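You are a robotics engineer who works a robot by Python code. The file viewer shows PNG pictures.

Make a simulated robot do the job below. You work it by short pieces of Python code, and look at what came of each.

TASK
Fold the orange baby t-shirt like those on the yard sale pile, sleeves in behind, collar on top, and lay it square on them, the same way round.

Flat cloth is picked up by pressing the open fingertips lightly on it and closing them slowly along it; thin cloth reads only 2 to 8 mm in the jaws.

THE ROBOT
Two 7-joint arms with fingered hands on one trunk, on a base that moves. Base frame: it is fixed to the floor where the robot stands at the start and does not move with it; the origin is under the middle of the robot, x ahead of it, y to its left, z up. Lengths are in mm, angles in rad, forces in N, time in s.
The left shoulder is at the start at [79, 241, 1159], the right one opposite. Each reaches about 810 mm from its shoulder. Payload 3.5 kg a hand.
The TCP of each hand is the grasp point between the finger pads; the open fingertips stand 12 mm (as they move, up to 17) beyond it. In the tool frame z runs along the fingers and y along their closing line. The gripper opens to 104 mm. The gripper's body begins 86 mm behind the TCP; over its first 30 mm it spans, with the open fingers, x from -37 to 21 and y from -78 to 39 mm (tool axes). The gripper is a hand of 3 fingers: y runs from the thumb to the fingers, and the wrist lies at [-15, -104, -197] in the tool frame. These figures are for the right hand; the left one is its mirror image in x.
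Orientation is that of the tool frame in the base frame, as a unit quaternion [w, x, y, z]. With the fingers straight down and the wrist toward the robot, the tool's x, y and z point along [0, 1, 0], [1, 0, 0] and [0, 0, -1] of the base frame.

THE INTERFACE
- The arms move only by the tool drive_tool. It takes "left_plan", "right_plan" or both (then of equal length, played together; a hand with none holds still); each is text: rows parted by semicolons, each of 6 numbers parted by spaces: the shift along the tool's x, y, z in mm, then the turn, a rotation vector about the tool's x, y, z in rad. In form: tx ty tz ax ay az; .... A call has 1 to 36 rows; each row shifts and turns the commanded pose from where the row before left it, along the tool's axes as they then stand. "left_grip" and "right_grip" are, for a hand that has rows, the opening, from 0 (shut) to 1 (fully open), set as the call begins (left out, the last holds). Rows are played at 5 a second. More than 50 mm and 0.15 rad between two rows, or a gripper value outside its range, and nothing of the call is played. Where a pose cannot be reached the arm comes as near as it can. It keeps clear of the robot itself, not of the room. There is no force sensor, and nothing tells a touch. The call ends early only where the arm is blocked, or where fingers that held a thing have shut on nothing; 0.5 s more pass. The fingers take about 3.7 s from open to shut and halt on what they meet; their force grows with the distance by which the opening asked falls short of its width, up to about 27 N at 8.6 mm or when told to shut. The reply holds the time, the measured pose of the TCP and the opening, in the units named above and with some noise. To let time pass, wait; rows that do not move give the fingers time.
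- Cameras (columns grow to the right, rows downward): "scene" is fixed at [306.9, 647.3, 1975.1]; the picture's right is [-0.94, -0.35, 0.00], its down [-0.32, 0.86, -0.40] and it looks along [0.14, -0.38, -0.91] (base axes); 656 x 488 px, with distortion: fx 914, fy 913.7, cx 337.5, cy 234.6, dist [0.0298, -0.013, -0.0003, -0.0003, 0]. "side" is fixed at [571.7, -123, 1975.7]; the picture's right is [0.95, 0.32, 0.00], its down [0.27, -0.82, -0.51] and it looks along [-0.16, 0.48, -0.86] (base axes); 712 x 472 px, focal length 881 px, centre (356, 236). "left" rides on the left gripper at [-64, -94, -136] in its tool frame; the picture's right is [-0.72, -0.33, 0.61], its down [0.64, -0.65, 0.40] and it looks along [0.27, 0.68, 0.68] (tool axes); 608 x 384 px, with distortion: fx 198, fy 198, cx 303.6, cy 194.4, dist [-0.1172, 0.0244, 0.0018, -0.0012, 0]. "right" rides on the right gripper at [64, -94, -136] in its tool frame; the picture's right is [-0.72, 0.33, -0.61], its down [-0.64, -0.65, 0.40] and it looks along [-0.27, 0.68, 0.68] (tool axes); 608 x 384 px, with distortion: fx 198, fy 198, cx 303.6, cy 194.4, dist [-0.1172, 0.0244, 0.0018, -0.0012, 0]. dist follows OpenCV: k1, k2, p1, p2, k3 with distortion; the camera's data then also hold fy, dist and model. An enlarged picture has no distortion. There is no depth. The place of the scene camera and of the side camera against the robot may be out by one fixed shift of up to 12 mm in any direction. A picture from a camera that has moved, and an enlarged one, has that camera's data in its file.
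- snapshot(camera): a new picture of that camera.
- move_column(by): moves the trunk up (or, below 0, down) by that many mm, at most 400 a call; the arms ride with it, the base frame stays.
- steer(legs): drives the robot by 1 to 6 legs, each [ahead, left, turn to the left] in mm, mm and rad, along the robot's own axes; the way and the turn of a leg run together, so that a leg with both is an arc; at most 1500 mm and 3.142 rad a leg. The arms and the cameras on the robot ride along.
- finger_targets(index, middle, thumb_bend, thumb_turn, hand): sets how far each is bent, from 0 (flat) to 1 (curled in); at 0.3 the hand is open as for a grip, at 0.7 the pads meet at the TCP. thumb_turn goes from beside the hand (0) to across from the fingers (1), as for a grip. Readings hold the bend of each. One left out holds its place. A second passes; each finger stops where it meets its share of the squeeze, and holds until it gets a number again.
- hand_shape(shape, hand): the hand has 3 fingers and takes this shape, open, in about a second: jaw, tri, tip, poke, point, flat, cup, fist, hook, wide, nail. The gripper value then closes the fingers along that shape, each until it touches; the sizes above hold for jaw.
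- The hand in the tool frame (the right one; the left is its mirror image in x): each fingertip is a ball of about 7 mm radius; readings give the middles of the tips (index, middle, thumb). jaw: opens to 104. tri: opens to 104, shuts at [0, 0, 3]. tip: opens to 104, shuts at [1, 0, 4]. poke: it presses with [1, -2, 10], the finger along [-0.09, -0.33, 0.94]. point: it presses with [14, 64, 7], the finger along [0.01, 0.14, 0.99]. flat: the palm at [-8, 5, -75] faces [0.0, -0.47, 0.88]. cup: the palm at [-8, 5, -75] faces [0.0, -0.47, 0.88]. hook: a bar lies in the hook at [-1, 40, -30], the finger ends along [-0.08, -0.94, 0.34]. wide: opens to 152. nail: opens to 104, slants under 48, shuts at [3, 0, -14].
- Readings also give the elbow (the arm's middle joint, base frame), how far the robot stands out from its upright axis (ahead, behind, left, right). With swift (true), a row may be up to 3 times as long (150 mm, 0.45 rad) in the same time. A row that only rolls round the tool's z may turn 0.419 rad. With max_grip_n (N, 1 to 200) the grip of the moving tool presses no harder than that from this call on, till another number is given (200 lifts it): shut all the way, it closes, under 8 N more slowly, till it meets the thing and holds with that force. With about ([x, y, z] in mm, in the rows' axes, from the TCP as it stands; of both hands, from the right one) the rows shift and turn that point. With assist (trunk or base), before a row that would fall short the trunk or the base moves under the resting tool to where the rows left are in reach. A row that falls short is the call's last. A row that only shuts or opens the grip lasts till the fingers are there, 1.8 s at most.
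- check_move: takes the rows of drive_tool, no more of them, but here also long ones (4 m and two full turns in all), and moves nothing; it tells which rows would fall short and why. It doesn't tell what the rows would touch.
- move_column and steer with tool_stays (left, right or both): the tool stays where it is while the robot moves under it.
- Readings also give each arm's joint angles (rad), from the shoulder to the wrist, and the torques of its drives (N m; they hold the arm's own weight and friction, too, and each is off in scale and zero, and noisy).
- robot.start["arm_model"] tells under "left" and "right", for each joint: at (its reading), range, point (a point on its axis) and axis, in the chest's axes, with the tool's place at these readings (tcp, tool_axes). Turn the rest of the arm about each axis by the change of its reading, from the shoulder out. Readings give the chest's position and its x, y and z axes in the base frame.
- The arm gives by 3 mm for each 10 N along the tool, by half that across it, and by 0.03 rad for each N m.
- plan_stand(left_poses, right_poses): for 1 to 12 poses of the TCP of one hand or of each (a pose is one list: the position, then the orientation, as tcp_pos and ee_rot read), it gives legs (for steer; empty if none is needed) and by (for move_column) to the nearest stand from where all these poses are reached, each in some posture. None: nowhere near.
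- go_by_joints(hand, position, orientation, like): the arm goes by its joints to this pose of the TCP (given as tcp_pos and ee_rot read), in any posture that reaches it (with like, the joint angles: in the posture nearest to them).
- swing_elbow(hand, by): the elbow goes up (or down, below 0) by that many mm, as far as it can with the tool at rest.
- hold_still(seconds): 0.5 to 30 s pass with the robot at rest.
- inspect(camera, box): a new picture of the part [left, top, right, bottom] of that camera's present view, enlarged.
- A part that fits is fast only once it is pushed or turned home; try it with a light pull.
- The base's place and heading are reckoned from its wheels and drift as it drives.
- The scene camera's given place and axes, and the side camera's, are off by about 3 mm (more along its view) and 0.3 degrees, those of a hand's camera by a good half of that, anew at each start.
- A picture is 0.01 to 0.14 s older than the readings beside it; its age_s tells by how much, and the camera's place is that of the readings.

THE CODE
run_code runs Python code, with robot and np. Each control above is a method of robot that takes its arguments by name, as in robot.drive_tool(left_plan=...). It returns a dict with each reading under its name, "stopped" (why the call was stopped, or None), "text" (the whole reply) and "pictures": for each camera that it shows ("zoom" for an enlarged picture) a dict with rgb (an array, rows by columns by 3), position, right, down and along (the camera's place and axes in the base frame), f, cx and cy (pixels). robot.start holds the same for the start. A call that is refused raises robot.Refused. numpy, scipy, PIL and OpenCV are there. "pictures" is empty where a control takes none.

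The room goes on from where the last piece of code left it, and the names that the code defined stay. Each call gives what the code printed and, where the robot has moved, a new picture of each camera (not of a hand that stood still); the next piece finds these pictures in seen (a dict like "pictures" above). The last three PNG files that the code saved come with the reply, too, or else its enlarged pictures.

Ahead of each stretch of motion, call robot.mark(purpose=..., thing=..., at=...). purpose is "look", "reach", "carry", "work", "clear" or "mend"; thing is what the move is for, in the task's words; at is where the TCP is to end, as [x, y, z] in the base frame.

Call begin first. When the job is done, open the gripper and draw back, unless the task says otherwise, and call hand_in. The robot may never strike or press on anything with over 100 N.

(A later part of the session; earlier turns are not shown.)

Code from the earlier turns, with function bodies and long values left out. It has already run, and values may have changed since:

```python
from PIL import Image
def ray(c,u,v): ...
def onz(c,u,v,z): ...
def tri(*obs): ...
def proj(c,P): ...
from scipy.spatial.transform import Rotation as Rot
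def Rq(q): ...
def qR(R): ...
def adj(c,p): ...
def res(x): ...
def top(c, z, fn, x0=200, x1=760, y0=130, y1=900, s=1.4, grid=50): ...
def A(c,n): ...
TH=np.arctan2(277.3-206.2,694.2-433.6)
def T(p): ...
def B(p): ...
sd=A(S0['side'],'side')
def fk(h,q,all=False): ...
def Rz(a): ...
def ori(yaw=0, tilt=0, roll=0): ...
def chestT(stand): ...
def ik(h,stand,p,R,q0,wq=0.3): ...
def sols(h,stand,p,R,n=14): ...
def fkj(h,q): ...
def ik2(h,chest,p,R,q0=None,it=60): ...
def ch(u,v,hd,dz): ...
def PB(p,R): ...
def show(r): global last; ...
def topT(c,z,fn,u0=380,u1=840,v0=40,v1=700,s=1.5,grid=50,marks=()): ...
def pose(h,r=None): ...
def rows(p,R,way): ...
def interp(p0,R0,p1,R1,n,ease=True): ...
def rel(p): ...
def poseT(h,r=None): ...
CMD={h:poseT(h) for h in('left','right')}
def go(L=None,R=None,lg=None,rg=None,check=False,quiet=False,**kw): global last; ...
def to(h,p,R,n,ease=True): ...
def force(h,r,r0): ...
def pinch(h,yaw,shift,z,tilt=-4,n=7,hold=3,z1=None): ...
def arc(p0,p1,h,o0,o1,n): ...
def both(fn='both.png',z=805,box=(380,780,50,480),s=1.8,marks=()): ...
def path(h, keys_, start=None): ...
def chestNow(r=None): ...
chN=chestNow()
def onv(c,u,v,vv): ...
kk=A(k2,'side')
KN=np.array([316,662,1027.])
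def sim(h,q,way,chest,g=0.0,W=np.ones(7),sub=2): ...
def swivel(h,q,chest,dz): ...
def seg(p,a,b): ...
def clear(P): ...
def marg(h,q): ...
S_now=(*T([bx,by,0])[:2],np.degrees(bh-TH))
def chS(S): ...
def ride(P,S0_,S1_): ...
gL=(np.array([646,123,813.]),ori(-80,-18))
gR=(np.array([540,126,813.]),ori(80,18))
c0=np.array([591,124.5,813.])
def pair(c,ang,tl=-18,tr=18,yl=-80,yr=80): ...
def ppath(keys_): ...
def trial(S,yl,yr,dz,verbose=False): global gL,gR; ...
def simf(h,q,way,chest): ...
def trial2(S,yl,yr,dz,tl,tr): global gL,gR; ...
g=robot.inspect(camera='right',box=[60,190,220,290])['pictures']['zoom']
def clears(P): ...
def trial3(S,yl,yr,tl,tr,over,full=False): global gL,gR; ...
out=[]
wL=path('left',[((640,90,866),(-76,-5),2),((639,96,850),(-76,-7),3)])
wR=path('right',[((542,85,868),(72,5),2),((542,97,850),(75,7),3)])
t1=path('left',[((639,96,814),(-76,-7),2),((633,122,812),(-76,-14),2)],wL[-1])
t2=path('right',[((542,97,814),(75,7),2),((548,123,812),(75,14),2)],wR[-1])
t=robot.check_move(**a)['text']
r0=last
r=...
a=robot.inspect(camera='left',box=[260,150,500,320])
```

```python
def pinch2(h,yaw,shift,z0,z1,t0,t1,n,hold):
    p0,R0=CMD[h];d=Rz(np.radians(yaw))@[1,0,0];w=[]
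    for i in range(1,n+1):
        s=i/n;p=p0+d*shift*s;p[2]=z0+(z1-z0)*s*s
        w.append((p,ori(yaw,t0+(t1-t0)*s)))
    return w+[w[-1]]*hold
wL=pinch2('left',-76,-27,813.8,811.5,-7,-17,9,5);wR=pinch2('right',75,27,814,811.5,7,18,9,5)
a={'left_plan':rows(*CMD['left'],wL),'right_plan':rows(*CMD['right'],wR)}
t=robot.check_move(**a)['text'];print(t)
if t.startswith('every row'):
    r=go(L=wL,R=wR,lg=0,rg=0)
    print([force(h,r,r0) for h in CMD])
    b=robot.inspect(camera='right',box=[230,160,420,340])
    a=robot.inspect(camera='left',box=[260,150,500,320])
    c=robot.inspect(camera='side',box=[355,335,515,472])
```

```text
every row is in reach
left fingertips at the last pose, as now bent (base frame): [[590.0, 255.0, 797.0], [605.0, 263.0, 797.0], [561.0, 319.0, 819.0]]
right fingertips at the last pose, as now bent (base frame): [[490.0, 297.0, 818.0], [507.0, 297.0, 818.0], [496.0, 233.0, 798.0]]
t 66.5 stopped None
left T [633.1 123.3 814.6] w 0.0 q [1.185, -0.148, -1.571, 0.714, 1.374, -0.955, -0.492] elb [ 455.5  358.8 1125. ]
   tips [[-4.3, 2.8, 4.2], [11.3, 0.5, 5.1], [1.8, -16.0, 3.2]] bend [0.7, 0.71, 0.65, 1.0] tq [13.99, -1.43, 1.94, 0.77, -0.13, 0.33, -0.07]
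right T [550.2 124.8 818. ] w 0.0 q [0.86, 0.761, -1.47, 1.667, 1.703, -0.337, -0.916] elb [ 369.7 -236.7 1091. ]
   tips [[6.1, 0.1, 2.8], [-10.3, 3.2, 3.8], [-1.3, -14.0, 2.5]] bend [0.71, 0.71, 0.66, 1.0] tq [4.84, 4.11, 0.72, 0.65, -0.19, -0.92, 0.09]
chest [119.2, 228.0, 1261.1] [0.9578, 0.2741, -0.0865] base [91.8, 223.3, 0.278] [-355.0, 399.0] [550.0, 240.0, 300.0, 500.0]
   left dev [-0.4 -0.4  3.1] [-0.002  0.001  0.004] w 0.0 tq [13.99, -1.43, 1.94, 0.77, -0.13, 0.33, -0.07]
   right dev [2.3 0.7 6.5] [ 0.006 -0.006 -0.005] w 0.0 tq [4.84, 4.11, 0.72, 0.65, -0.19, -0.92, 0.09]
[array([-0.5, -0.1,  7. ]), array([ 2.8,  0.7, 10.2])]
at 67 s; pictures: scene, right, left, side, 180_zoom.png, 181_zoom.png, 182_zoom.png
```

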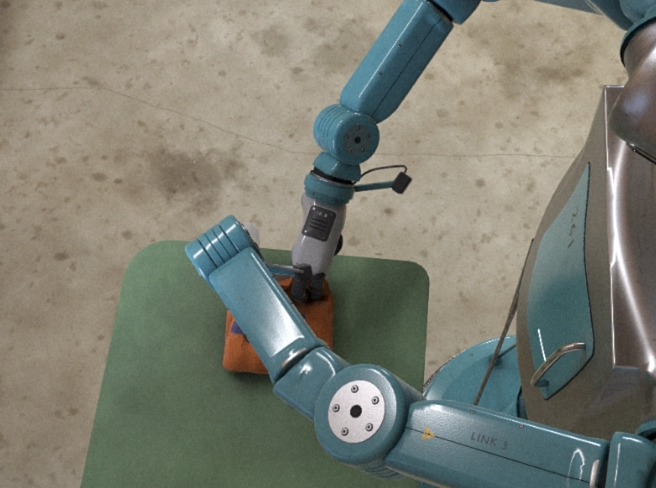

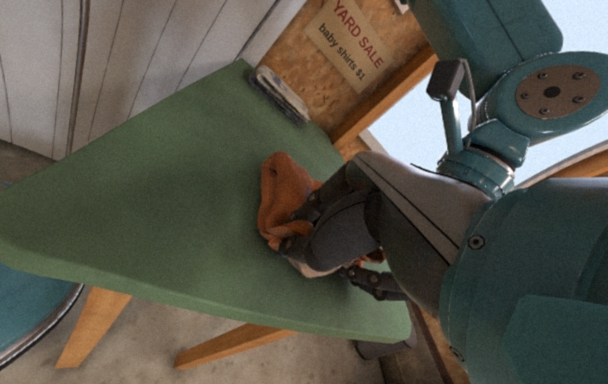

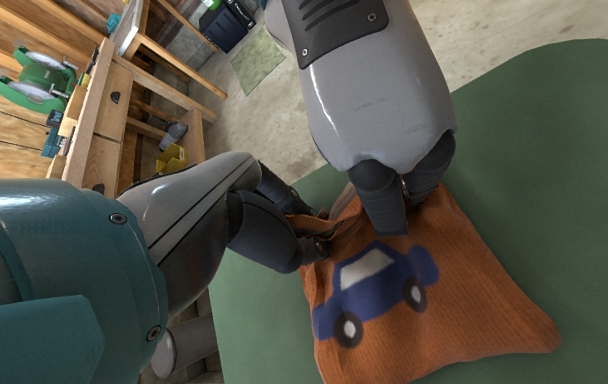

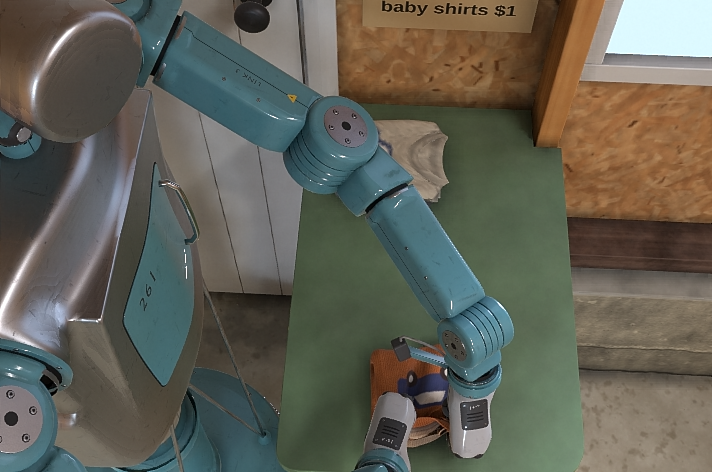

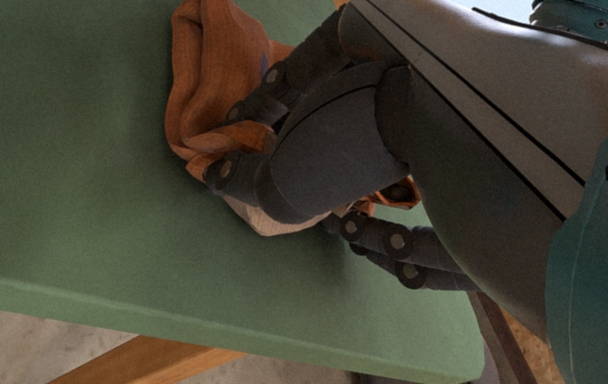

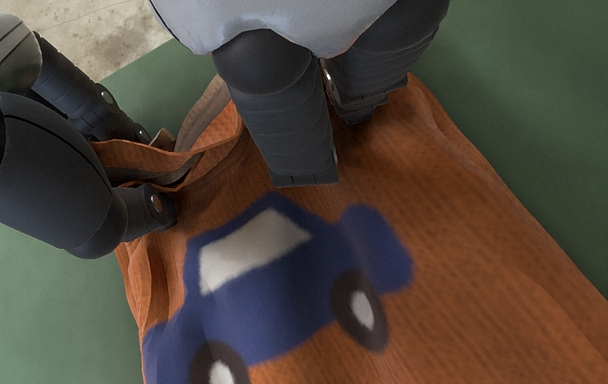

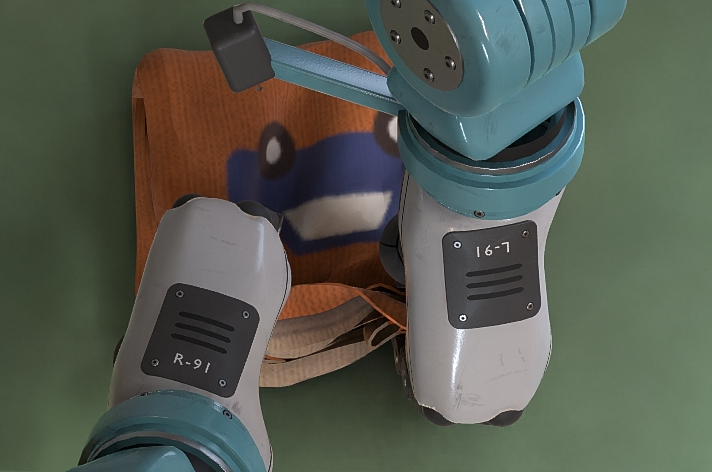

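```python
print({h:(CMD[h][0].round(1)) for h in CMD}, last['time'])
gL=(CMD['left'][0].copy(),CMD['left'][1]);gR=(CMD['right'][0].copy(),CMD['right'][1])
c0=(gL[0]+gR[0])/2;print(c0)
YL,YR=-76,75
def trial4(S,tl,tr,over,yl=YL,yr=YR):
    dS=S[2]-S_now[2]
    over=np.array(over,float);pre=ride((over,np.eye(3)),S,S_now)[0]
    L1_,R1_=ppath([(c0,0,-17,18,YL,YR,0),((592,160,905),3,-17,14,YL,YR,5),(pre,90-dS,tl,tr,yl,yr,8)])
    o1=sim('left',last['left_joint angles'],L1_,chN);p1=sim('right',last['right_joint angles'],R1_,chN)
    q1=o1[-1][0];cs=chS(S)
    L2_,R2_=ppath([(over,90,tl,tr,yl,yr,0),((505,560,945),90,tl,tr,yl,yr,2),((568,560,848),90,-14,12,yl,yr,4),((595,560,852),90,-5,5,yl,yr,2),((615,560,865),90,0,0,yl,yr,2)])
    o2=sim('left',q1,L2_,cs);p2=sim('right',p1[-1][0],R2_,cs)
    cc=np.min([clears(fkj('left',q1)[2]@cs[1].T+cs[0])]+[clears(P) for _,P,e in o2+o1],0).round()
    return dict(S=S,tl=tl,eL=round(max(e for _,P,e in o1+o2)),mL=round(float(min(marg('left',q) for q,P,e in o1+o2)),2),cl=cc.tolist(),eR=round(max(e for _,P,e in p1+p2)),mR=round(float(min(marg('right',q) for q,P,e in p1+p2)),2),pre=pre.round().tolist())
out=[trial4((su,sv,hd),-22,8,(505,550,990)) for su,sv in((147.4,191.2),(157,191),(165,185),(167,195),(172,185)) for hd in(46,48,50,52)]
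for o in out:
    if o['eL']<2 and o['eR']<2: print(o)
gg=A(g,'right');print('leg foot',T(onz(gg,347,278,0)),T(onz(gg,392,279,0)))
```

```text
{'left': array([633.5, 123.7, 811.5]), 'right': array([548. , 124.1, 811.5])} 66.5
[590.728 123.889 811.5  ]
{'S': (167, 195, 50), 'tl': -22, 'eL': 0, 'mL': 0.21, 'cl': [92.0, 45.0, 21.0, 41.0], 'eR': 0, 'mR': 0.24, 'pre': [637.0, 166.0, 990.0]}
leg foot [427.9 120.7   0. ] [471.9 120.9   0. ]
at 67 s; pictures: none, as the robot has not moved
```

```python
def trial5(S,tl,tr,yl,yr,over=(505,550,990),v=False):
    dS=S[2]-S_now[2]
    over=np.array(over,float);pre=ride((over,np.eye(3)),S,S_now)[0]
    L1_,R1_=ppath([(c0,0,-17,18,YL,YR,0),((592,160,905),3,-17,12,YL,YR-3,5),(pre,90-dS,tl,tr,yl,yr,8)])
    o1=sim('left',last['left_joint angles'],L1_,chN);p1=sim('right',last['right_joint angles'],R1_,chN)
    q1=o1[-1][0];cs=chS(S)
    L2_,R2_=ppath([(over,90,tl,tr,yl,yr,0),((505,560,945),90,tl,tr,yl,yr,2),((568,560,848),90,-12,4,yl,yr,4),((595,560,852),90,-4,0,yl,yr,2),((620,560,860),90,3,-5,yl,yr,2)])
    o2=sim('left',q1,L2_,cs);p2=sim('right',p1[-1][0],R2_,cs)
    cc=np.min([clears(fkj('left',q1)[2]@cs[1].T+cs[0])]+[clears(P) for _,P,e in o2+o1],0).round()
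    if v:
        for (q,P,e),(q2,P2,e2) in zip(o1+o2,p1+p2): print(q.round(2),round(e),q2.round(2),round(e2))
    return dict(S=S,tl=tl,tr=tr,yl=yl,yr=yr,eL=round(max(e for _,P,e in o1+o2)),mL=round(float(min(marg('left',q) for q,P,e in o1+o2)),2),cl=cc.tolist(),eR=round(max(e for _,P,e in p1+p2)),mR=round(float(min(marg('right',q) for q,P,e in p1+p2)),2),pre=pre.round().tolist())
out=[trial5((su,sv,hd),tl,2,-72,yr) for su,sv in((147.4,191.2),(157,191),(165,190)) for hd in(46,48,50) for yr in(62,70) for tl in(-22,-27)]
for o in sorted([o for o in out if o['eL']<2 and o['eR']<2],key=lambda o:-min(min(o['cl'])/100,o['mL'],o['mR']))[:10]: print(o)
```

```text
{'S': (165, 190, 48), 'tl': -27, 'tr': 2, 'yl': -72, 'yr': 62, 'eL': 0, 'mL': 0.32, 'cl': [85.0, 40.0, 31.0, 37.0], 'eR': 0, 'mR': 0.58, 'pre': [643.0, 185.0, 990.0]}
{'S': (165, 190, 48), 'tl': -27, 'tr': 2, 'yl': -72, 'yr': 70, 'eL': 0, 'mL': 0.32, 'cl': [85.0, 40.0, 31.0, 37.0], 'eR': 0, 'mR': 0.32, 'pre': [643.0, 185.0, 990.0]}
{'S': (157, 191, 48), 'tl': -27, 'tr': 2, 'yl': -72, 'yr': 62, 'eL': 0, 'mL': 0.27, 'cl': [93.0, 46.0, 37.0, 37.0], 'eR': 0, 'mR': 0.51, 'pre': [647.0, 179.0, 990.0]}
{'S': (157, 191, 46), 'tl': -27, 'tr': 2, 'yl': -72, 'yr': 62, 'eL': 0, 'mL': 0.32, 'cl': [83.0, 38.0, 26.0, 37.0], 'eR': 0, 'mR': 0.24, 'pre': [647.0, 196.0, 990.0]}
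{'S': (165, 190, 50), 'tl': -22, 'tr': 2, 'yl': -72, 'yr': 62, 'eL': 0, 'mL': 0.24, 'cl': [96.0, 48.0, 27.0, 43.0], 'eR': 0, 'mR': 0.6, 'pre': [642.0, 168.0, 990.0]}
{'S': (165, 190, 50), 'tl': -27, 'tr': 2, 'yl': -72, 'yr': 62, 'eL': 0, 'mL': 0.24, 'cl': [96.0, 48.0, 42.0, 37.0], 'eR': 0, 'mR': 0.6, 'pre': [642.0, 168.0, 990.0]}
{'S': (165, 190, 50), 'tl': -22, 'tr': 2, 'yl': -72, 'yr': 70, 'eL': 0, 'mL': 0.24, 'cl': [96.0, 48.0, 27.0, 43.0], 'eR': 0, 'mR': 0.53, 'pre': [642.0, 168.0, 990.0]}
{'S': (165, 190, 50), 'tl': -27, 'tr': 2, 'yl': -72, 'yr': 70, 'eL': 0, 'mL': 0.24, 'cl': [96.0, 48.0, 42.0, 37.0], 'eR': 0, 'mR': 0.53, 'pre': [642.0, 168.0, 990.0]}
{'S': (157, 191, 48), 'tl': -22, 'tr': 2, 'yl': -72, 'yr': 62, 'eL': 0, 'mL': 0.27, 'cl': [92.0, 45.0, 22.0, 43.0], 'eR': 0, 'mR': 0.51, 'pre': [647.0, 179.0, 990.0]}
{'S': (165, 190, 46), 'tl': -27, 'tr': 2, 'yl': -72, 'yr': 62, 'eL': 0, 'mL': 0.32, 'cl': [77.0, 34.0, 20.0, 37.0], 'eR': 0, 'mR': 0.41, 'pre': [642.0, 202.0, 990.0]}
at 67 s; pictures: none, as the robot has not moved
```

```python
S_f=(162,191,49);print(trial5(S_f,-26,2,-72,66))
dS=S_f[2]-S_now[2];over=np.array([505,550,990.]);pre=ride((over,np.eye(3)),S_f,S_now)[0]
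Lc,Rc_=ppath([(c0,0,-17,18,YL,YR,0),((591,128,840),0,-17,16,YL,YR,3),((594,160,905),4,-18,12,YL,YR-2,5),((620,175,960),22,-22,7,-74,69,5),(pre,90-dS,-26,2,-72,66,5)])
a={'left_plan':rows(*CMD['left'],Lc),'right_plan':rows(*CMD['right'],Rc_)}
t=robot.check_move(**a)['text'];print(t)
if t.startswith('every row'):
    robot.mark(purpose='carry',thing='folded orange t-shirt to the pile',at=B((568,603,848)).round().tolist())
    r=go(L=Lc[:8],R=Rc_[:8])
    b=robot.inspect(camera='right',box=[190,140,420,370])
    a=robot.inspect(camera='left',box=[240,150,520,384])
    c=robot.inspect(camera='side',box=[345,320,525,472])
```

```text
{'S': (162, 191, 49), 'tl': -26, 'tr': 2, 'yl': -72, 'yr': 66, 'eL': 0, 'mL': 0.26, 'cl': [93.0, 46.0, 34.0, 38.0], 'eR': 0, 'mR': 0.54, 'pre': [644.0, 174.0, 990.0]}
every row is in reach
left fingertips at the last pose, as now bent (base frame): [[598.0, 368.0, 985.0], [601.0, 384.0, 984.0], [585.0, 379.0, 994.0]]
right fingertips at the last pose, as now bent (base frame): [[547.0, 298.0, 987.0], [559.0, 309.0, 986.0], [560.0, 290.0, 986.0]]
t 68.9 stopped None
left T [637.1 164.4 904.9] w 0.0 q [1.36, 0.093, -1.564, 1.152, 1.379, -1.11, -0.213] elb [ 482.8  432.2 1171. ]
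   tips [[-6.0, 3.3, 3.7], [9.5, 1.5, 5.1], [0.9, -14.7, 3.0]] bend [0.7, 0.71, 0.65, 1.0] tq [18.53, -1.76, 4.63, 0.71, 0.2, 0.23, 0.0]
right T [551.8 157.5 905.6] w 0.0 q [1.131, 0.731, -1.534, 1.883, 1.309, -0.559, -0.274] elb [ 412.1 -229.6 1138. ]
   tips [[6.1, 0.1, 2.8], [-7.4, 2.8, 4.4], [-1.3, -14.0, 2.5]] bend [0.71, 0.71, 0.66, 1.0] tq [11.11, 2.12, 5.55, 2.36, 0.37, 0.68, 0.07]
chest [120.5, 227.9, 1261.5] [0.9578, 0.274, -0.0873] base [91.9, 223.3, 0.278] [-355.0, 399.0] [550.0, 240.0, 300.0, 480.0]
   left dev [ 0.5  1.6 -0.1] [0.    0.004 0.001] w 0.0 tq [18.53, -1.76, 4.63, 0.71, 0.2, 0.23, 0.0]
   right dev [0.5 0.3 0.6] [0.    0.004 0.001] w 0.0 tq [11.11, 2.12, 5.55, 2.36, 0.37, 0.68, 0.07]
at 71 s; pictures: scene, right, left, side, 186_zoom.png, 187_zoom.png, 188_zoom.png
```

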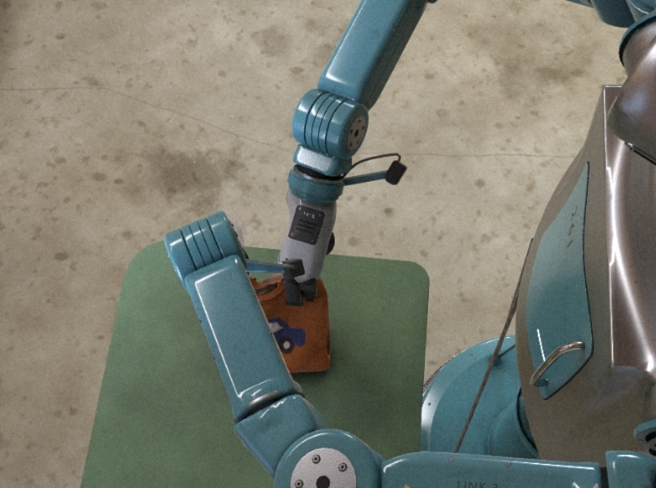

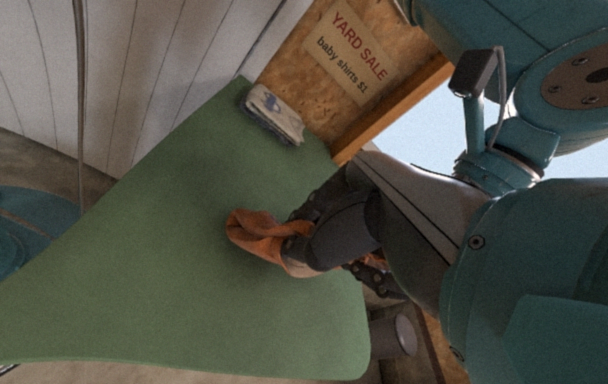

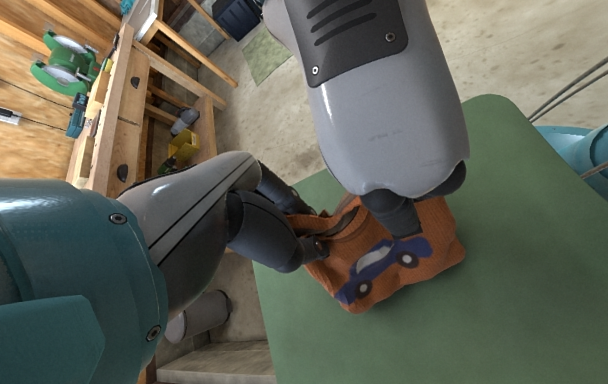

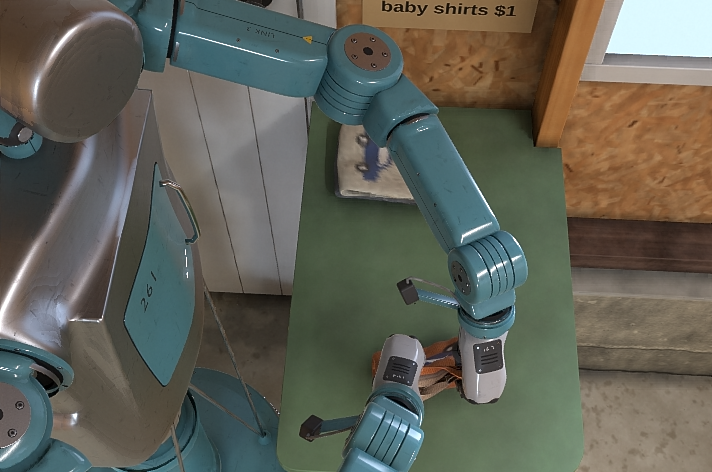

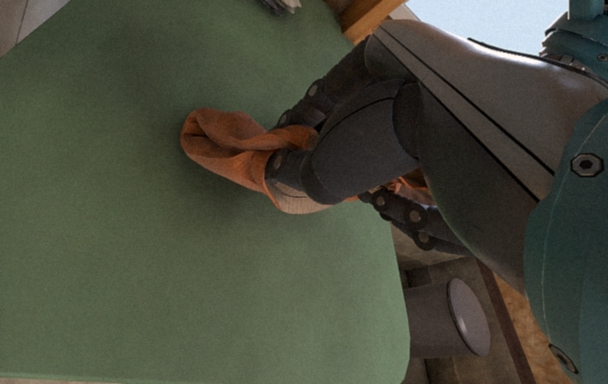

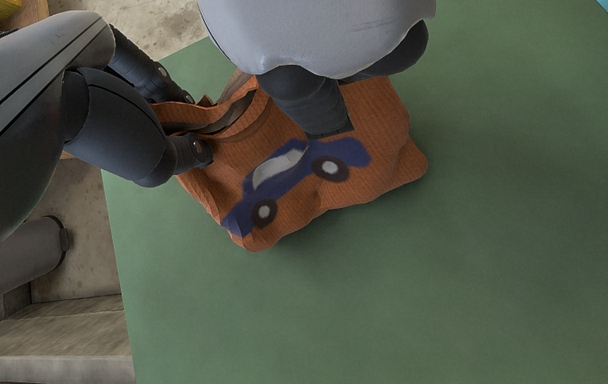

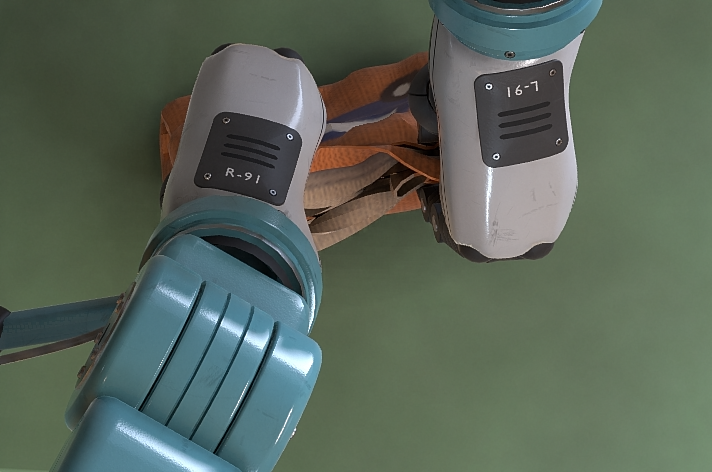

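```python
r=go(L=Lc[8:],R=Rc_[8:])
Hr=robot.inspect(camera='right',box=[170,150,400,380])['pictures']['zoom']
Hl=robot.inspect(camera='left',box=[240,150,520,384])['pictures']['zoom']
Hs=robot.inspect(camera='scene',box=[120,230,360,420])['pictures']['zoom']
```

```text
t 73.2 stopped None
left T [676.5 202.6 989.9] w 0.0 q [1.543, 0.089, -1.534, 1.061, 1.374, -1.361, 0.445] elb [ 493.9  431.2 1226. ]
   tips [[-7.3, 2.0, 3.5], [10.3, 1.7, 5.2], [3.4, -15.7, 3.8]] bend [0.71, 0.71, 0.65, 1.0] tq [19.22, -0.56, 4.08, 0.46, -0.16, 0.19, 0.02]
right T [611.5 146.  990. ] w 0.0 q [1.395, 0.483, -1.415, 1.426, 1.918, -1.185, -1.056] elb [ 472.5 -164.1 1191. ]
   tips [[6.1, 0.1, 2.8], [-7.4, 2.8, 4.4], [-1.3, -14.0, 2.5]] bend [0.71, 0.71, 0.66, 1.0] tq [14.41, 1.07, 5.39, 1.45, 0.54, 0.19, 0.14]
chest [120.4, 227.9, 1261.3] [0.9578, 0.274, -0.0873] base [91.9, 223.3, 0.278] [-355.0, 399.0] [610.0, 240.0, 300.0, 420.0]
   left dev [ 0.8  0.7 -0.1] [-0.    -0.001  0.005] w 0.0 tq [19.22, -0.56, 4.08, 0.46, -0.16, 0.19, 0.02]
   right dev [-0.1  0.6  0. ] [ 0.003  0.    -0.005] w 0.0 tq [14.41, 1.07, 5.39, 1.45, 0.54, 0.19, 0.14]
at 75 s; pictures: scene, right, left, side, 191_zoom.png, 192_zoom.png, 193_zoom.png
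```

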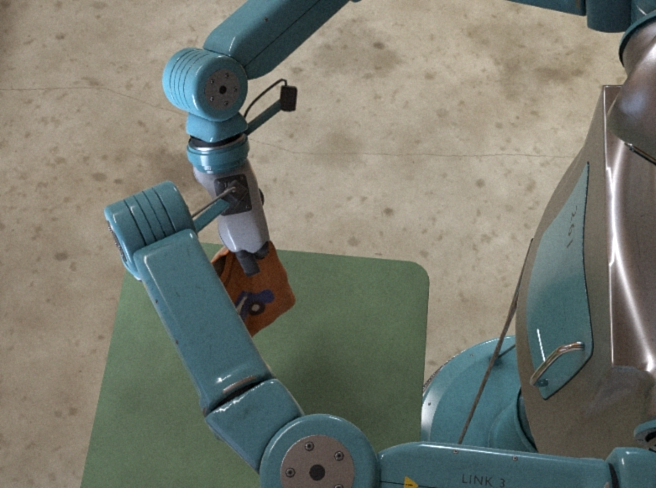

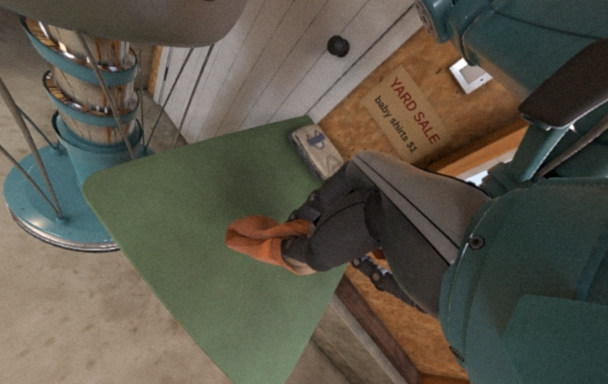

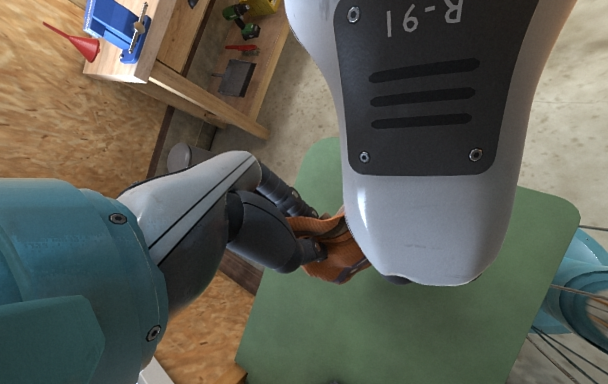

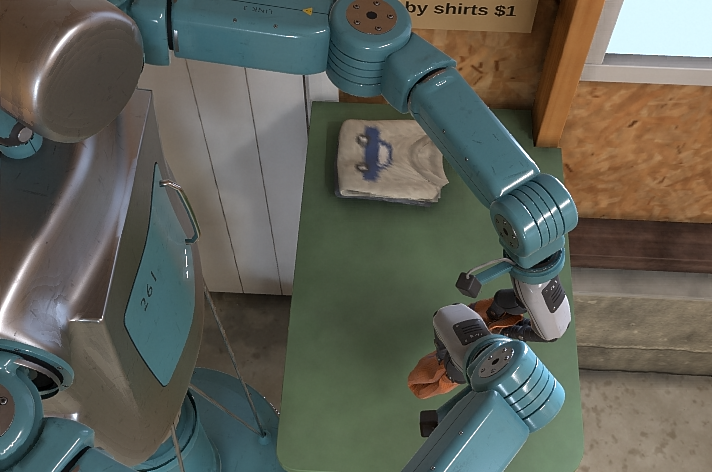

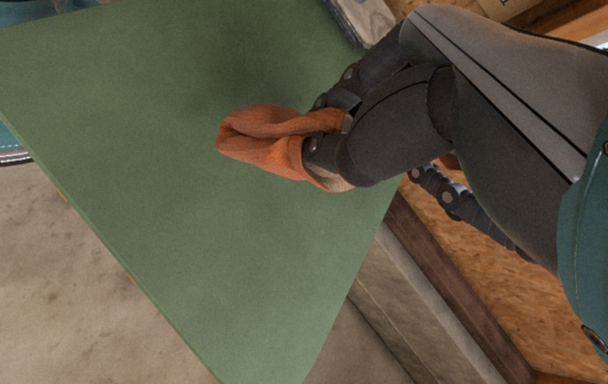

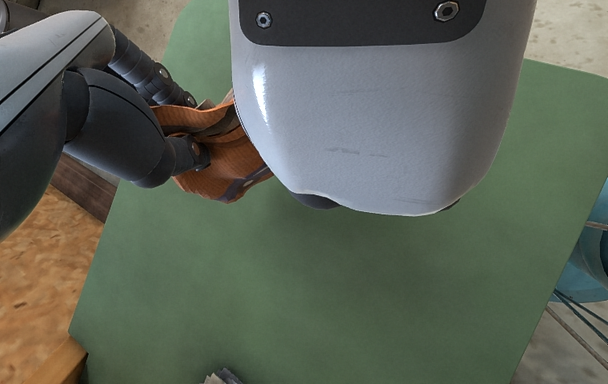

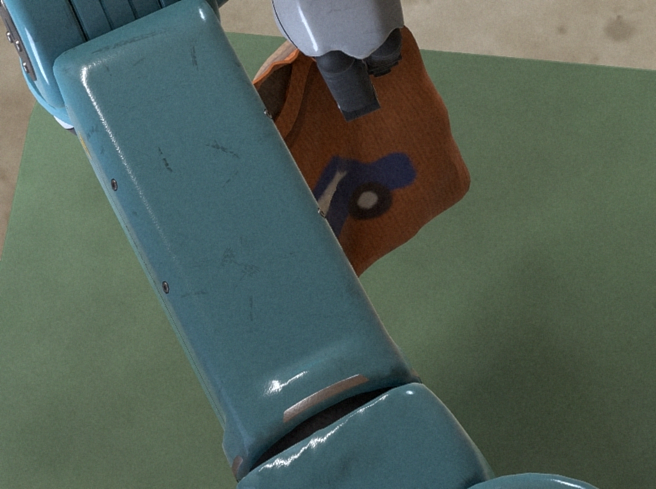

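```python
sdn=A(seen['side'],'side');crn=A(seen['right'],'right')
p,e=tri((A(Hr,'right'),217,140),(A(Hs,'scene'),470,188),(sdn,409,386));print('corner',T(p),e)
cen=(CMD['left'][0]+CMD['right'][0])/2;print('in packet frame',Rz(-np.radians(90-dS))@(T(p)-cen))
p,e=tri((crn,338,46),(kk,328,155));print('knob',T(p),e)
p,e=tri((crn,414,165),(sd,531,33));print('sign corner',T(p),e)
p,e=tri((crn,362,115),(sd,363,27));print('sign corner',T(p),e)
o=robot.check_move(left_plan='0 0 0 0 0 0')['text']
for s in np.linspace(0,1,6):
    cs=chS(np.array(S_now)*(1-s)+np.array(S_f)*s)
    P=fkj('left',np.array(last['left_joint angles']))[2]@cs[1].T+cs[0];P2=fkj('right',np.array(last['right_joint angles']))[2]@cs[1].T+cs[0]
    print(clears(P).round(),P[3].round(),P[5].round(),P2[5].round())
```

```text
corner [571.7 159.8 855.1] [8.6, 4.0, 7.1]
in packet frame [ -62.916   37.466 -134.9  ]
knob [ 316.2  666.5 1022. ] [0.7, 0.7]
sign corner [734.3 685.6 992.2] [1.1, 1.1]
sign corner [493.2 743.2 934.3] [16.4, 16.4]
[265. 247. 212. 433.] [ 494.  431. 1226.] [ 677.  220. 1214.] [ 660.   44. 1184.]
[211. 217. 157. 345.] [ 452.  486. 1226.] [ 668.  308. 1214.] [ 680.  132. 1184.]
[164. 181. 111. 260.] [ 401.  532. 1226.] [ 644.  393. 1214.] [ 685.  222. 1184.]
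[133. 150.  74. 180.] [ 343.  569. 1226.] [ 606.  473. 1214.] [ 675.  311. 1184.]
[125. 140.  48. 109.] [ 280.  595. 1226.] [ 555.  544. 1214.] [ 651.  396. 1184.]
[142. 125.  34.  47.] [ 213.  609. 1226.] [ 493.  606. 1214.] [ 612.  476. 1184.]
at 75 s; pictures: scene, side
```

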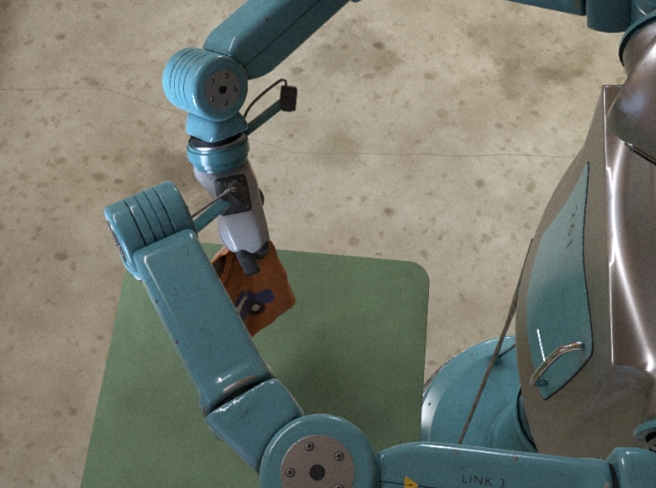

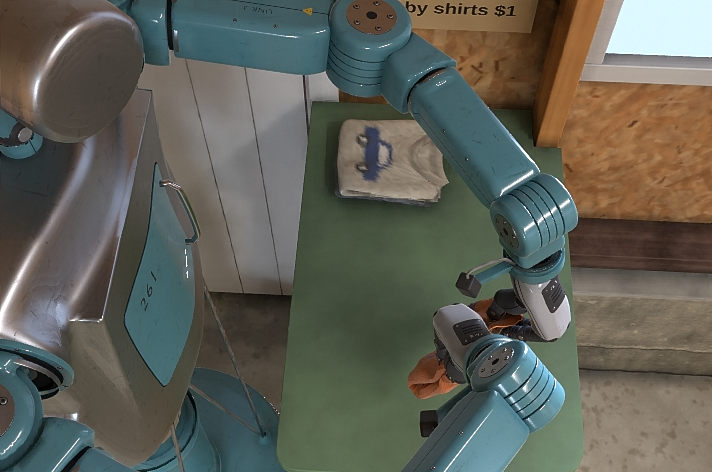

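```python
S_t=(162,191,48)
bx,by,bh=last['robot x, y, heading']
dth=np.radians(S_t[2])+TH-bh;dd=Rz(-bh)@(B((S_t[0],S_t[1],0))-[bx,by,0]);leg=Rz(-dth/2)@dd*(dth/2)/np.sin(dth/2)
print(leg,dth)
before={h:poseT(h) for h in CMD}
r=robot.steer(legs=[[float(leg[0]),float(leg[1]),float(dth)]]);show(r)
bx,by,bh=r['robot x, y, heading'];S_new=(*T([bx,by,0])[:2],np.degrees(bh-TH));print(S_new)
for h in CMD:
    CMD[h]=ride(CMD[h],S_now,S_new);p,Rm=poseT(h);print(h,CMD[h][0].round(1),(p-CMD[h][0]).round(1),Rot.from_matrix(Rm@CMD[h][1].T).as_rotvec().round(3))
S_now=S_new;chN=chestNow()
Hr=robot.inspect(camera='right',box=[130,130,400,380])['pictures']['zoom']
Hl=robot.inspect(camera='left',box=[240,150,560,384])['pictures']['zoom']
Hs=robot.inspect(camera='side',box=[290,70,510,240])['pictures']['zoom']
```

```text
[13.556 -6.398  0.   ] 0.8261074958678227
t 77.5 stopped None
left T [508.  588.8 989.6] w 0.0 q [1.541, 0.093, -1.534, 1.066, 1.374, -1.361, 0.445] elb [ 216.1  609.6 1225. ]
   tips [[-7.7, 1.1, 4.0], [10.6, 2.9, 5.5], [5.9, -15.2, 3.0]] bend [0.71, 0.71, 0.65, 1.0] tq [19.49, -0.39, 4.25, 0.07, -0.15, 0.09, 0.02]
right T [506.3 502.8 989.9] w 0.0 q [1.395, 0.483, -1.415, 1.426, 1.918, -1.185, -1.056] elb [ 639.4  189.4 1191. ]
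   tips [[6.1, 0.1, 2.8], [-7.4, 2.8, 4.4], [-1.3, -14.0, 2.5]] bend [0.71, 0.71, 0.66, 1.0] tq [13.87, 1.18, 5.53, 1.29, 0.59, -0.02, 0.1]
chest [118.0, 251.1, 1261.3] [0.4479, 0.8898, -0.0876] base [102.4, 220.7, 1.108] [-355.0, 399.0] [610.0, 240.0, 300.0, 420.0]
(np.float64(156.9), np.float64(186.0), np.float64(48.223024058510994))
left [505.5 583.  990. ] [ 2.5  5.7 -0.4] [ 0.001 -0.002 -0.002]
right [504.  497.6 990. ] [ 2.3  5.2 -0.1] [ 0.     0.002 -0.01 ]
at 78 s; pictures: scene, right, left, side, 198_zoom.png, 199_zoom.png, 200_zoom.png
```

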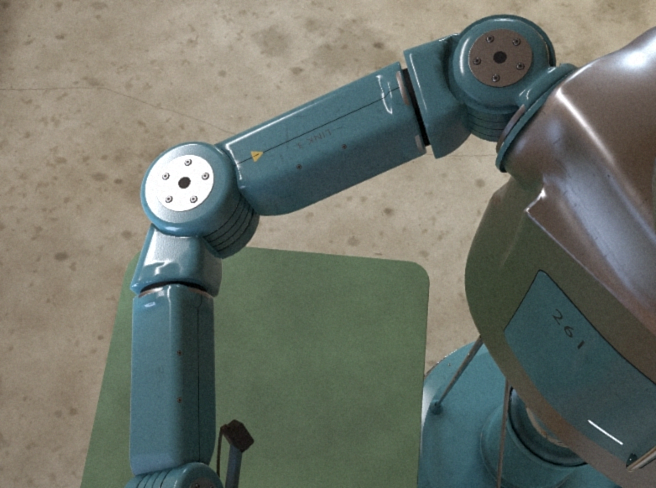

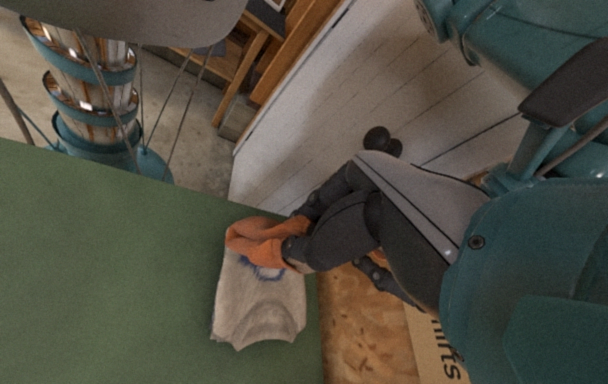

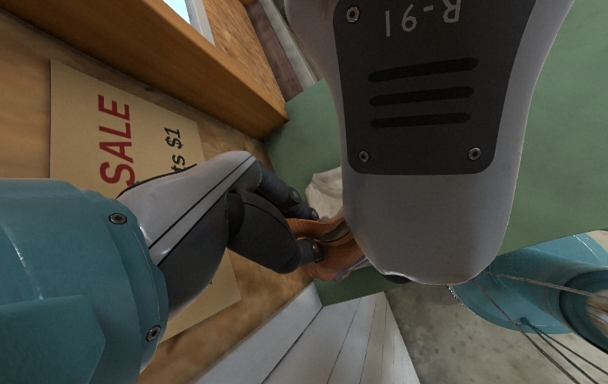

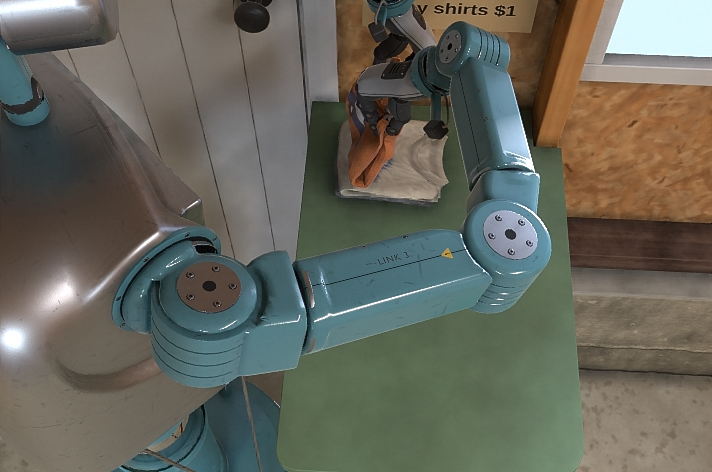

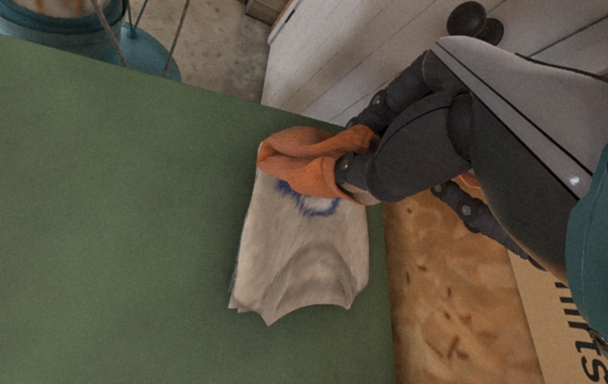

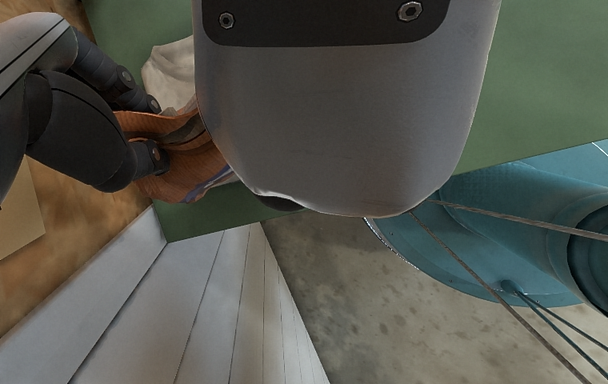

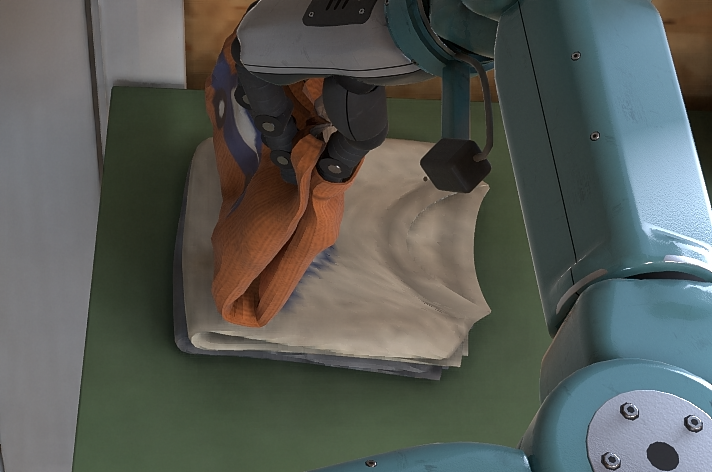

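```python
for h in CMD:
    p,Rm=poseT(h);CMD[h]=(p-[.2,.3,0],Rm)
hr=A(Hr,'right');hs=A(Hs,'side');hl=A(Hl,'left')
for n,a_,b_ in [('collar -v',(269,325),(492,313)),('collar +v',(350,309),(490,187))]:
    print(n,'right cam',T(onz(hr,*a_,831)),'side cam',T(onz(hs,*b_,831)),[ (T(p),e) for p,e in [tri((hr,*a_),(hs,*b_))]])
print('pile corner left cam',T(onz(hl,146,72,828)),T(onz(hl,158,46,831)))
print('table corner',T(onz(hl,167,242,800)),T(onz(hs,113,87,800)))
tp=[poseT('right')[0]+poseT('right')[1]@np.array(t_) for t_ in last['right_fingertips']];print(np.round(tp),proj(hs,[B(t_) for t_ in tp]).round())
print('cam',proj(hs,hr['position']))
p,e=tri((hr,259,152),(hs,238,322));print('near corner',T(p),e)
p,e=tri((hl,185,203),(hs,209,85));print('far corner?',T(p),e)
for z in(850,860,870): print(z,T(onz(hl,185,203,z)),T(onz(hl,215,196,z)),T(onz(hs,216,310,z)),T(onz(hs,270,315,z)),T(onz(hs,242,326,z)))
for h in CMD:
    R_=CMD[h][1];y=R_[:,1];print(h,np.degrees(np.arctan2(y[1],y[0])),np.degrees(np.arcsin(y[2])))
```

```text
collar -v right cam [612.4 526.6 831. ] side cam [624.5 516.6 831. ] [(array([624.8, 550.4, 778.8]), [4.5, 4.5])]
collar +v right cam [610.1 614.2 831. ] side cam [623.2 605.3 831. ] [(array([644.5, 789.2, 589.5]), [0.5, 0.5])]
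pile corner left cam [584.1 635.1 828. ] [606.9 608.  831. ]
table corner [380.8 695.  800. ] [393.8 693.  800. ]
[[503. 497. 987.]
 [507. 511. 986.]
 [519. 498. 987.]] [[281. 161.]
 [289. 142.]
 [312. 162.]]
cam [[422.909 150.834]]
near corner [480.9 475.  876.5] [3.1, 3.1]
far corner? [453.4 607.3 916.1] [7.0, 7.0]
850 [431.3 635.9 850. ] [430.7 602.7 850. ] [469.3 497.3 850. ] [499.5 495.6 850. ] [484.4 487.4 850. ]
860 [433.6 632.1 860. ] [433.1 600.  860. ] [469.8 490.5 860. ] [499.7 488.8 860. ] [484.7 480.7 860. ]
870 [435.9 628.3 870. ] [435.4 597.2 870. ] [470.3 483.7 870. ] [500.  482.1 870. ] [485.1 474.  870. ]
left 17.090085060381323 -25.859059241314743
right 154.67296835478683 2.1137364913496657
at 78 s; pictures: none, as the robot has not moved
```

```python
OFF=np.array([-12.5,7,0]);KN=np.array([316,666,1022.])+OFF
def shifted(c):
    d=dict(c);d['position']=np.array(c['position'])+B(OFF);return d
p,e=tri((hr,259,152),(shifted(hs),238,322));print('near corner',T(p),e)
def clears(P):
    return np.array([np.linalg.norm(P[3]-KN)-62-26,min(seg(KN,P[1],P[3]),seg(KN,P[4],P[5]))-45-26,717-P[3][1]-62,697-P[5][1]-45])
cen=(CMD['left'][0]+CMD['right'][0])/2;dv=CMD['left'][0]-CMD['right'][0];ang0=np.degrees(np.arctan2(dv[1],dv[0]));print(cen,ang0,np.linalg.norm(dv))
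def lay(u0,tl,tr,yl):
    return [(cen,ang0,-26,2,17-ang0,154.7-ang0,0),((u0+3,563,972),90.3,tl+2,tr-2,yl,66,4),((u0,567,948),90.5,tl,tr,yl,66,3),((u0+22,567,916),90.5,tl+5,tr,yl-1,67,3),((537,567,882),90.5,-22,10,-74,68,3),((552,567,849),90.5,-15,8,-75,69,3)]
for u0,tl,tr,yl in[(475,-28,8,-73),(485,-32,14,-75),(490,-36,16,-77),(495,-40,18,-80),(480,-36,16,-80)]:
    L_,R_=ppath(lay(u0,tl,tr,yl));o=sim('left',last['left_joint angles'],L_,chN);o2=sim('right',last['right_joint angles'],R_,chN)
    print(u0,tl,np.min([clears(P) for _,P,e in o],0).round(),round(max(e for _,P,e in o+o2)),round(min(marg('left',q) for q,P,e in o),2),round(min(marg('right',q) for q,P,e in o2),2),robot.check_move(left_plan=rows(*CMD['left'],L_),right_plan=rows(*CMD['right'],R_))['text'][:110].split('\n')[0])
print(clears(fkj('left',np.array(last['left_joint angles']))[2]@chN[1].T+chN[0]))
```

```text
near corner [472.3 482.4 867.5] [3.2, 3.2]
[506.933 545.461 989.75 ] 88.87249090687871 86.00377898673999
475 -28 [95. 53. 23. 28.] 0 0.32 0.49 every row is in reach
485 -32 [96. 53. 43. 23.] 0 0.32 0.49 every row is in reach
490 -36 [96. 54. 49. 20.] 0 0.29 0.49 every row is in reach
495 -40 [99. 58. 54. 20.] 11 0.06 0.49 left hand would fall short: row 7, 9 (row 7: the arm is stretched; short by 6.0 mm and 0.017 rad; another post
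480 -36 [96. 54. 47. 22.] 0 0.32 0.49 every row is in reach
[141.624 131.061  44.762  50.883]
at 78 s; pictures: scene, side
```

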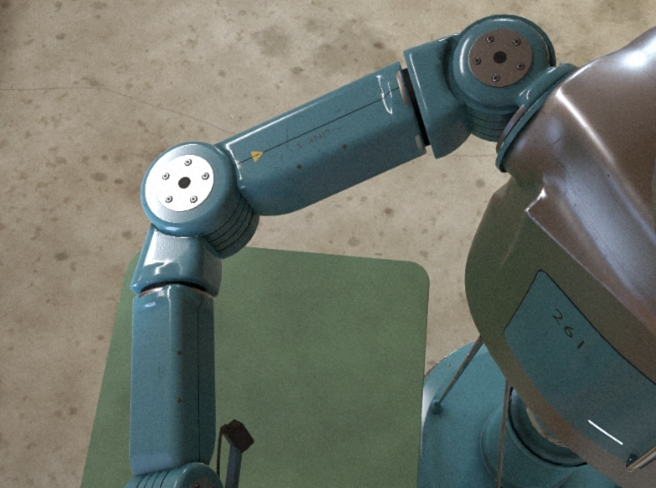

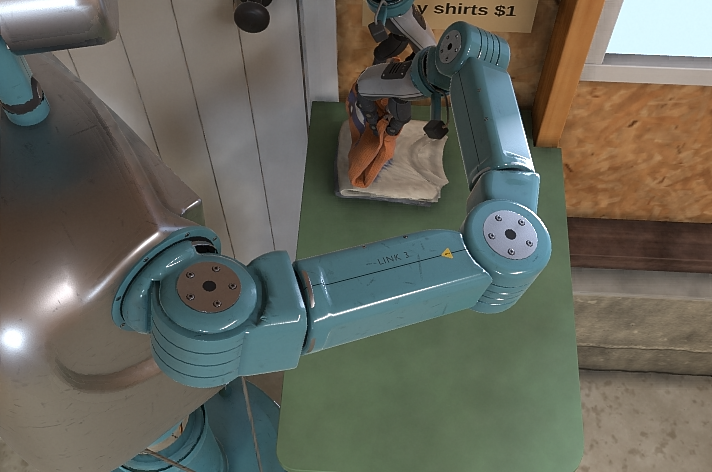

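```python
Ll,Rl_=ppath(lay(478,-31,13,-75))
o=sim('left',last['left_joint angles'],Ll,chN);print(np.min([clears(P) for _,P,e in o],0).round())
robot.mark(purpose='carry',thing='folded orange t-shirt onto the pile',at=B((552,610,849)).round().tolist())
r=go(L=Ll[:5],R=Rl_[:5])
Hr=robot.inspect(camera='right',box=[130,130,400,380])['pictures']['zoom']
Hl=robot.inspect(camera='left',box=[240,150,480,340])['pictures']['zoom']
Hs=robot.inspect(camera='side',box=[290,70,510,240])['pictures']['zoom']
```

```text
[96. 53. 34. 24.]
t 79.1 stopped None
left T [479.6 606.7 963.9] w 0.0 q [1.497, 0.141, -1.545, 1.065, 1.381, -1.377, 0.365] elb [ 203.9  618.1 1212. ]
   tips [[-6.8, 1.6, 2.9], [10.6, 2.9, 5.5], [5.9, -15.2, 3.0]] bend [0.71, 0.71, 0.65, 1.0] tq [18.66, -0.82, 4.17, 0.11, -0.14, 0.15, 0.04]
right T [480. 522. 964.] w 0.0 q [1.269, 0.419, -1.347, 1.307, 1.997, -1.148, -1.223] elb [ 623.3  198.9 1157. ]
   tips [[6.1, 0.1, 2.8], [-7.4, 2.8, 4.4], [-1.3, -14.0, 2.5]] bend [0.71, 0.71, 0.66, 1.0] tq [13.95, 1.33, 5.27, 1.92, 0.63, 0.11, 0.15]
chest [118.0, 250.8, 1261.3] [0.4477, 0.8899, -0.0873] base [102.5, 220.7, 1.108] [-355.0, 399.0] [600.0, 240.0, 320.0, 410.0]
   left dev [-0.3 -0.4 -0.1] [ 0.004 -0.     0.001] w 0.0 tq [18.66, -0.82, 4.17, 0.11, -0.14, 0.15, 0.04]
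   right dev [-0.1  0.4 -0. ] [ 0.001 -0.002 -0.003] w 0.0 tq [13.95, 1.33, 5.27, 1.92, 0.63, 0.11, 0.15]
at 79 s; pictures: scene, right, left, side, 209_zoom.png, 210_zoom.png, 211_zoom.png
```

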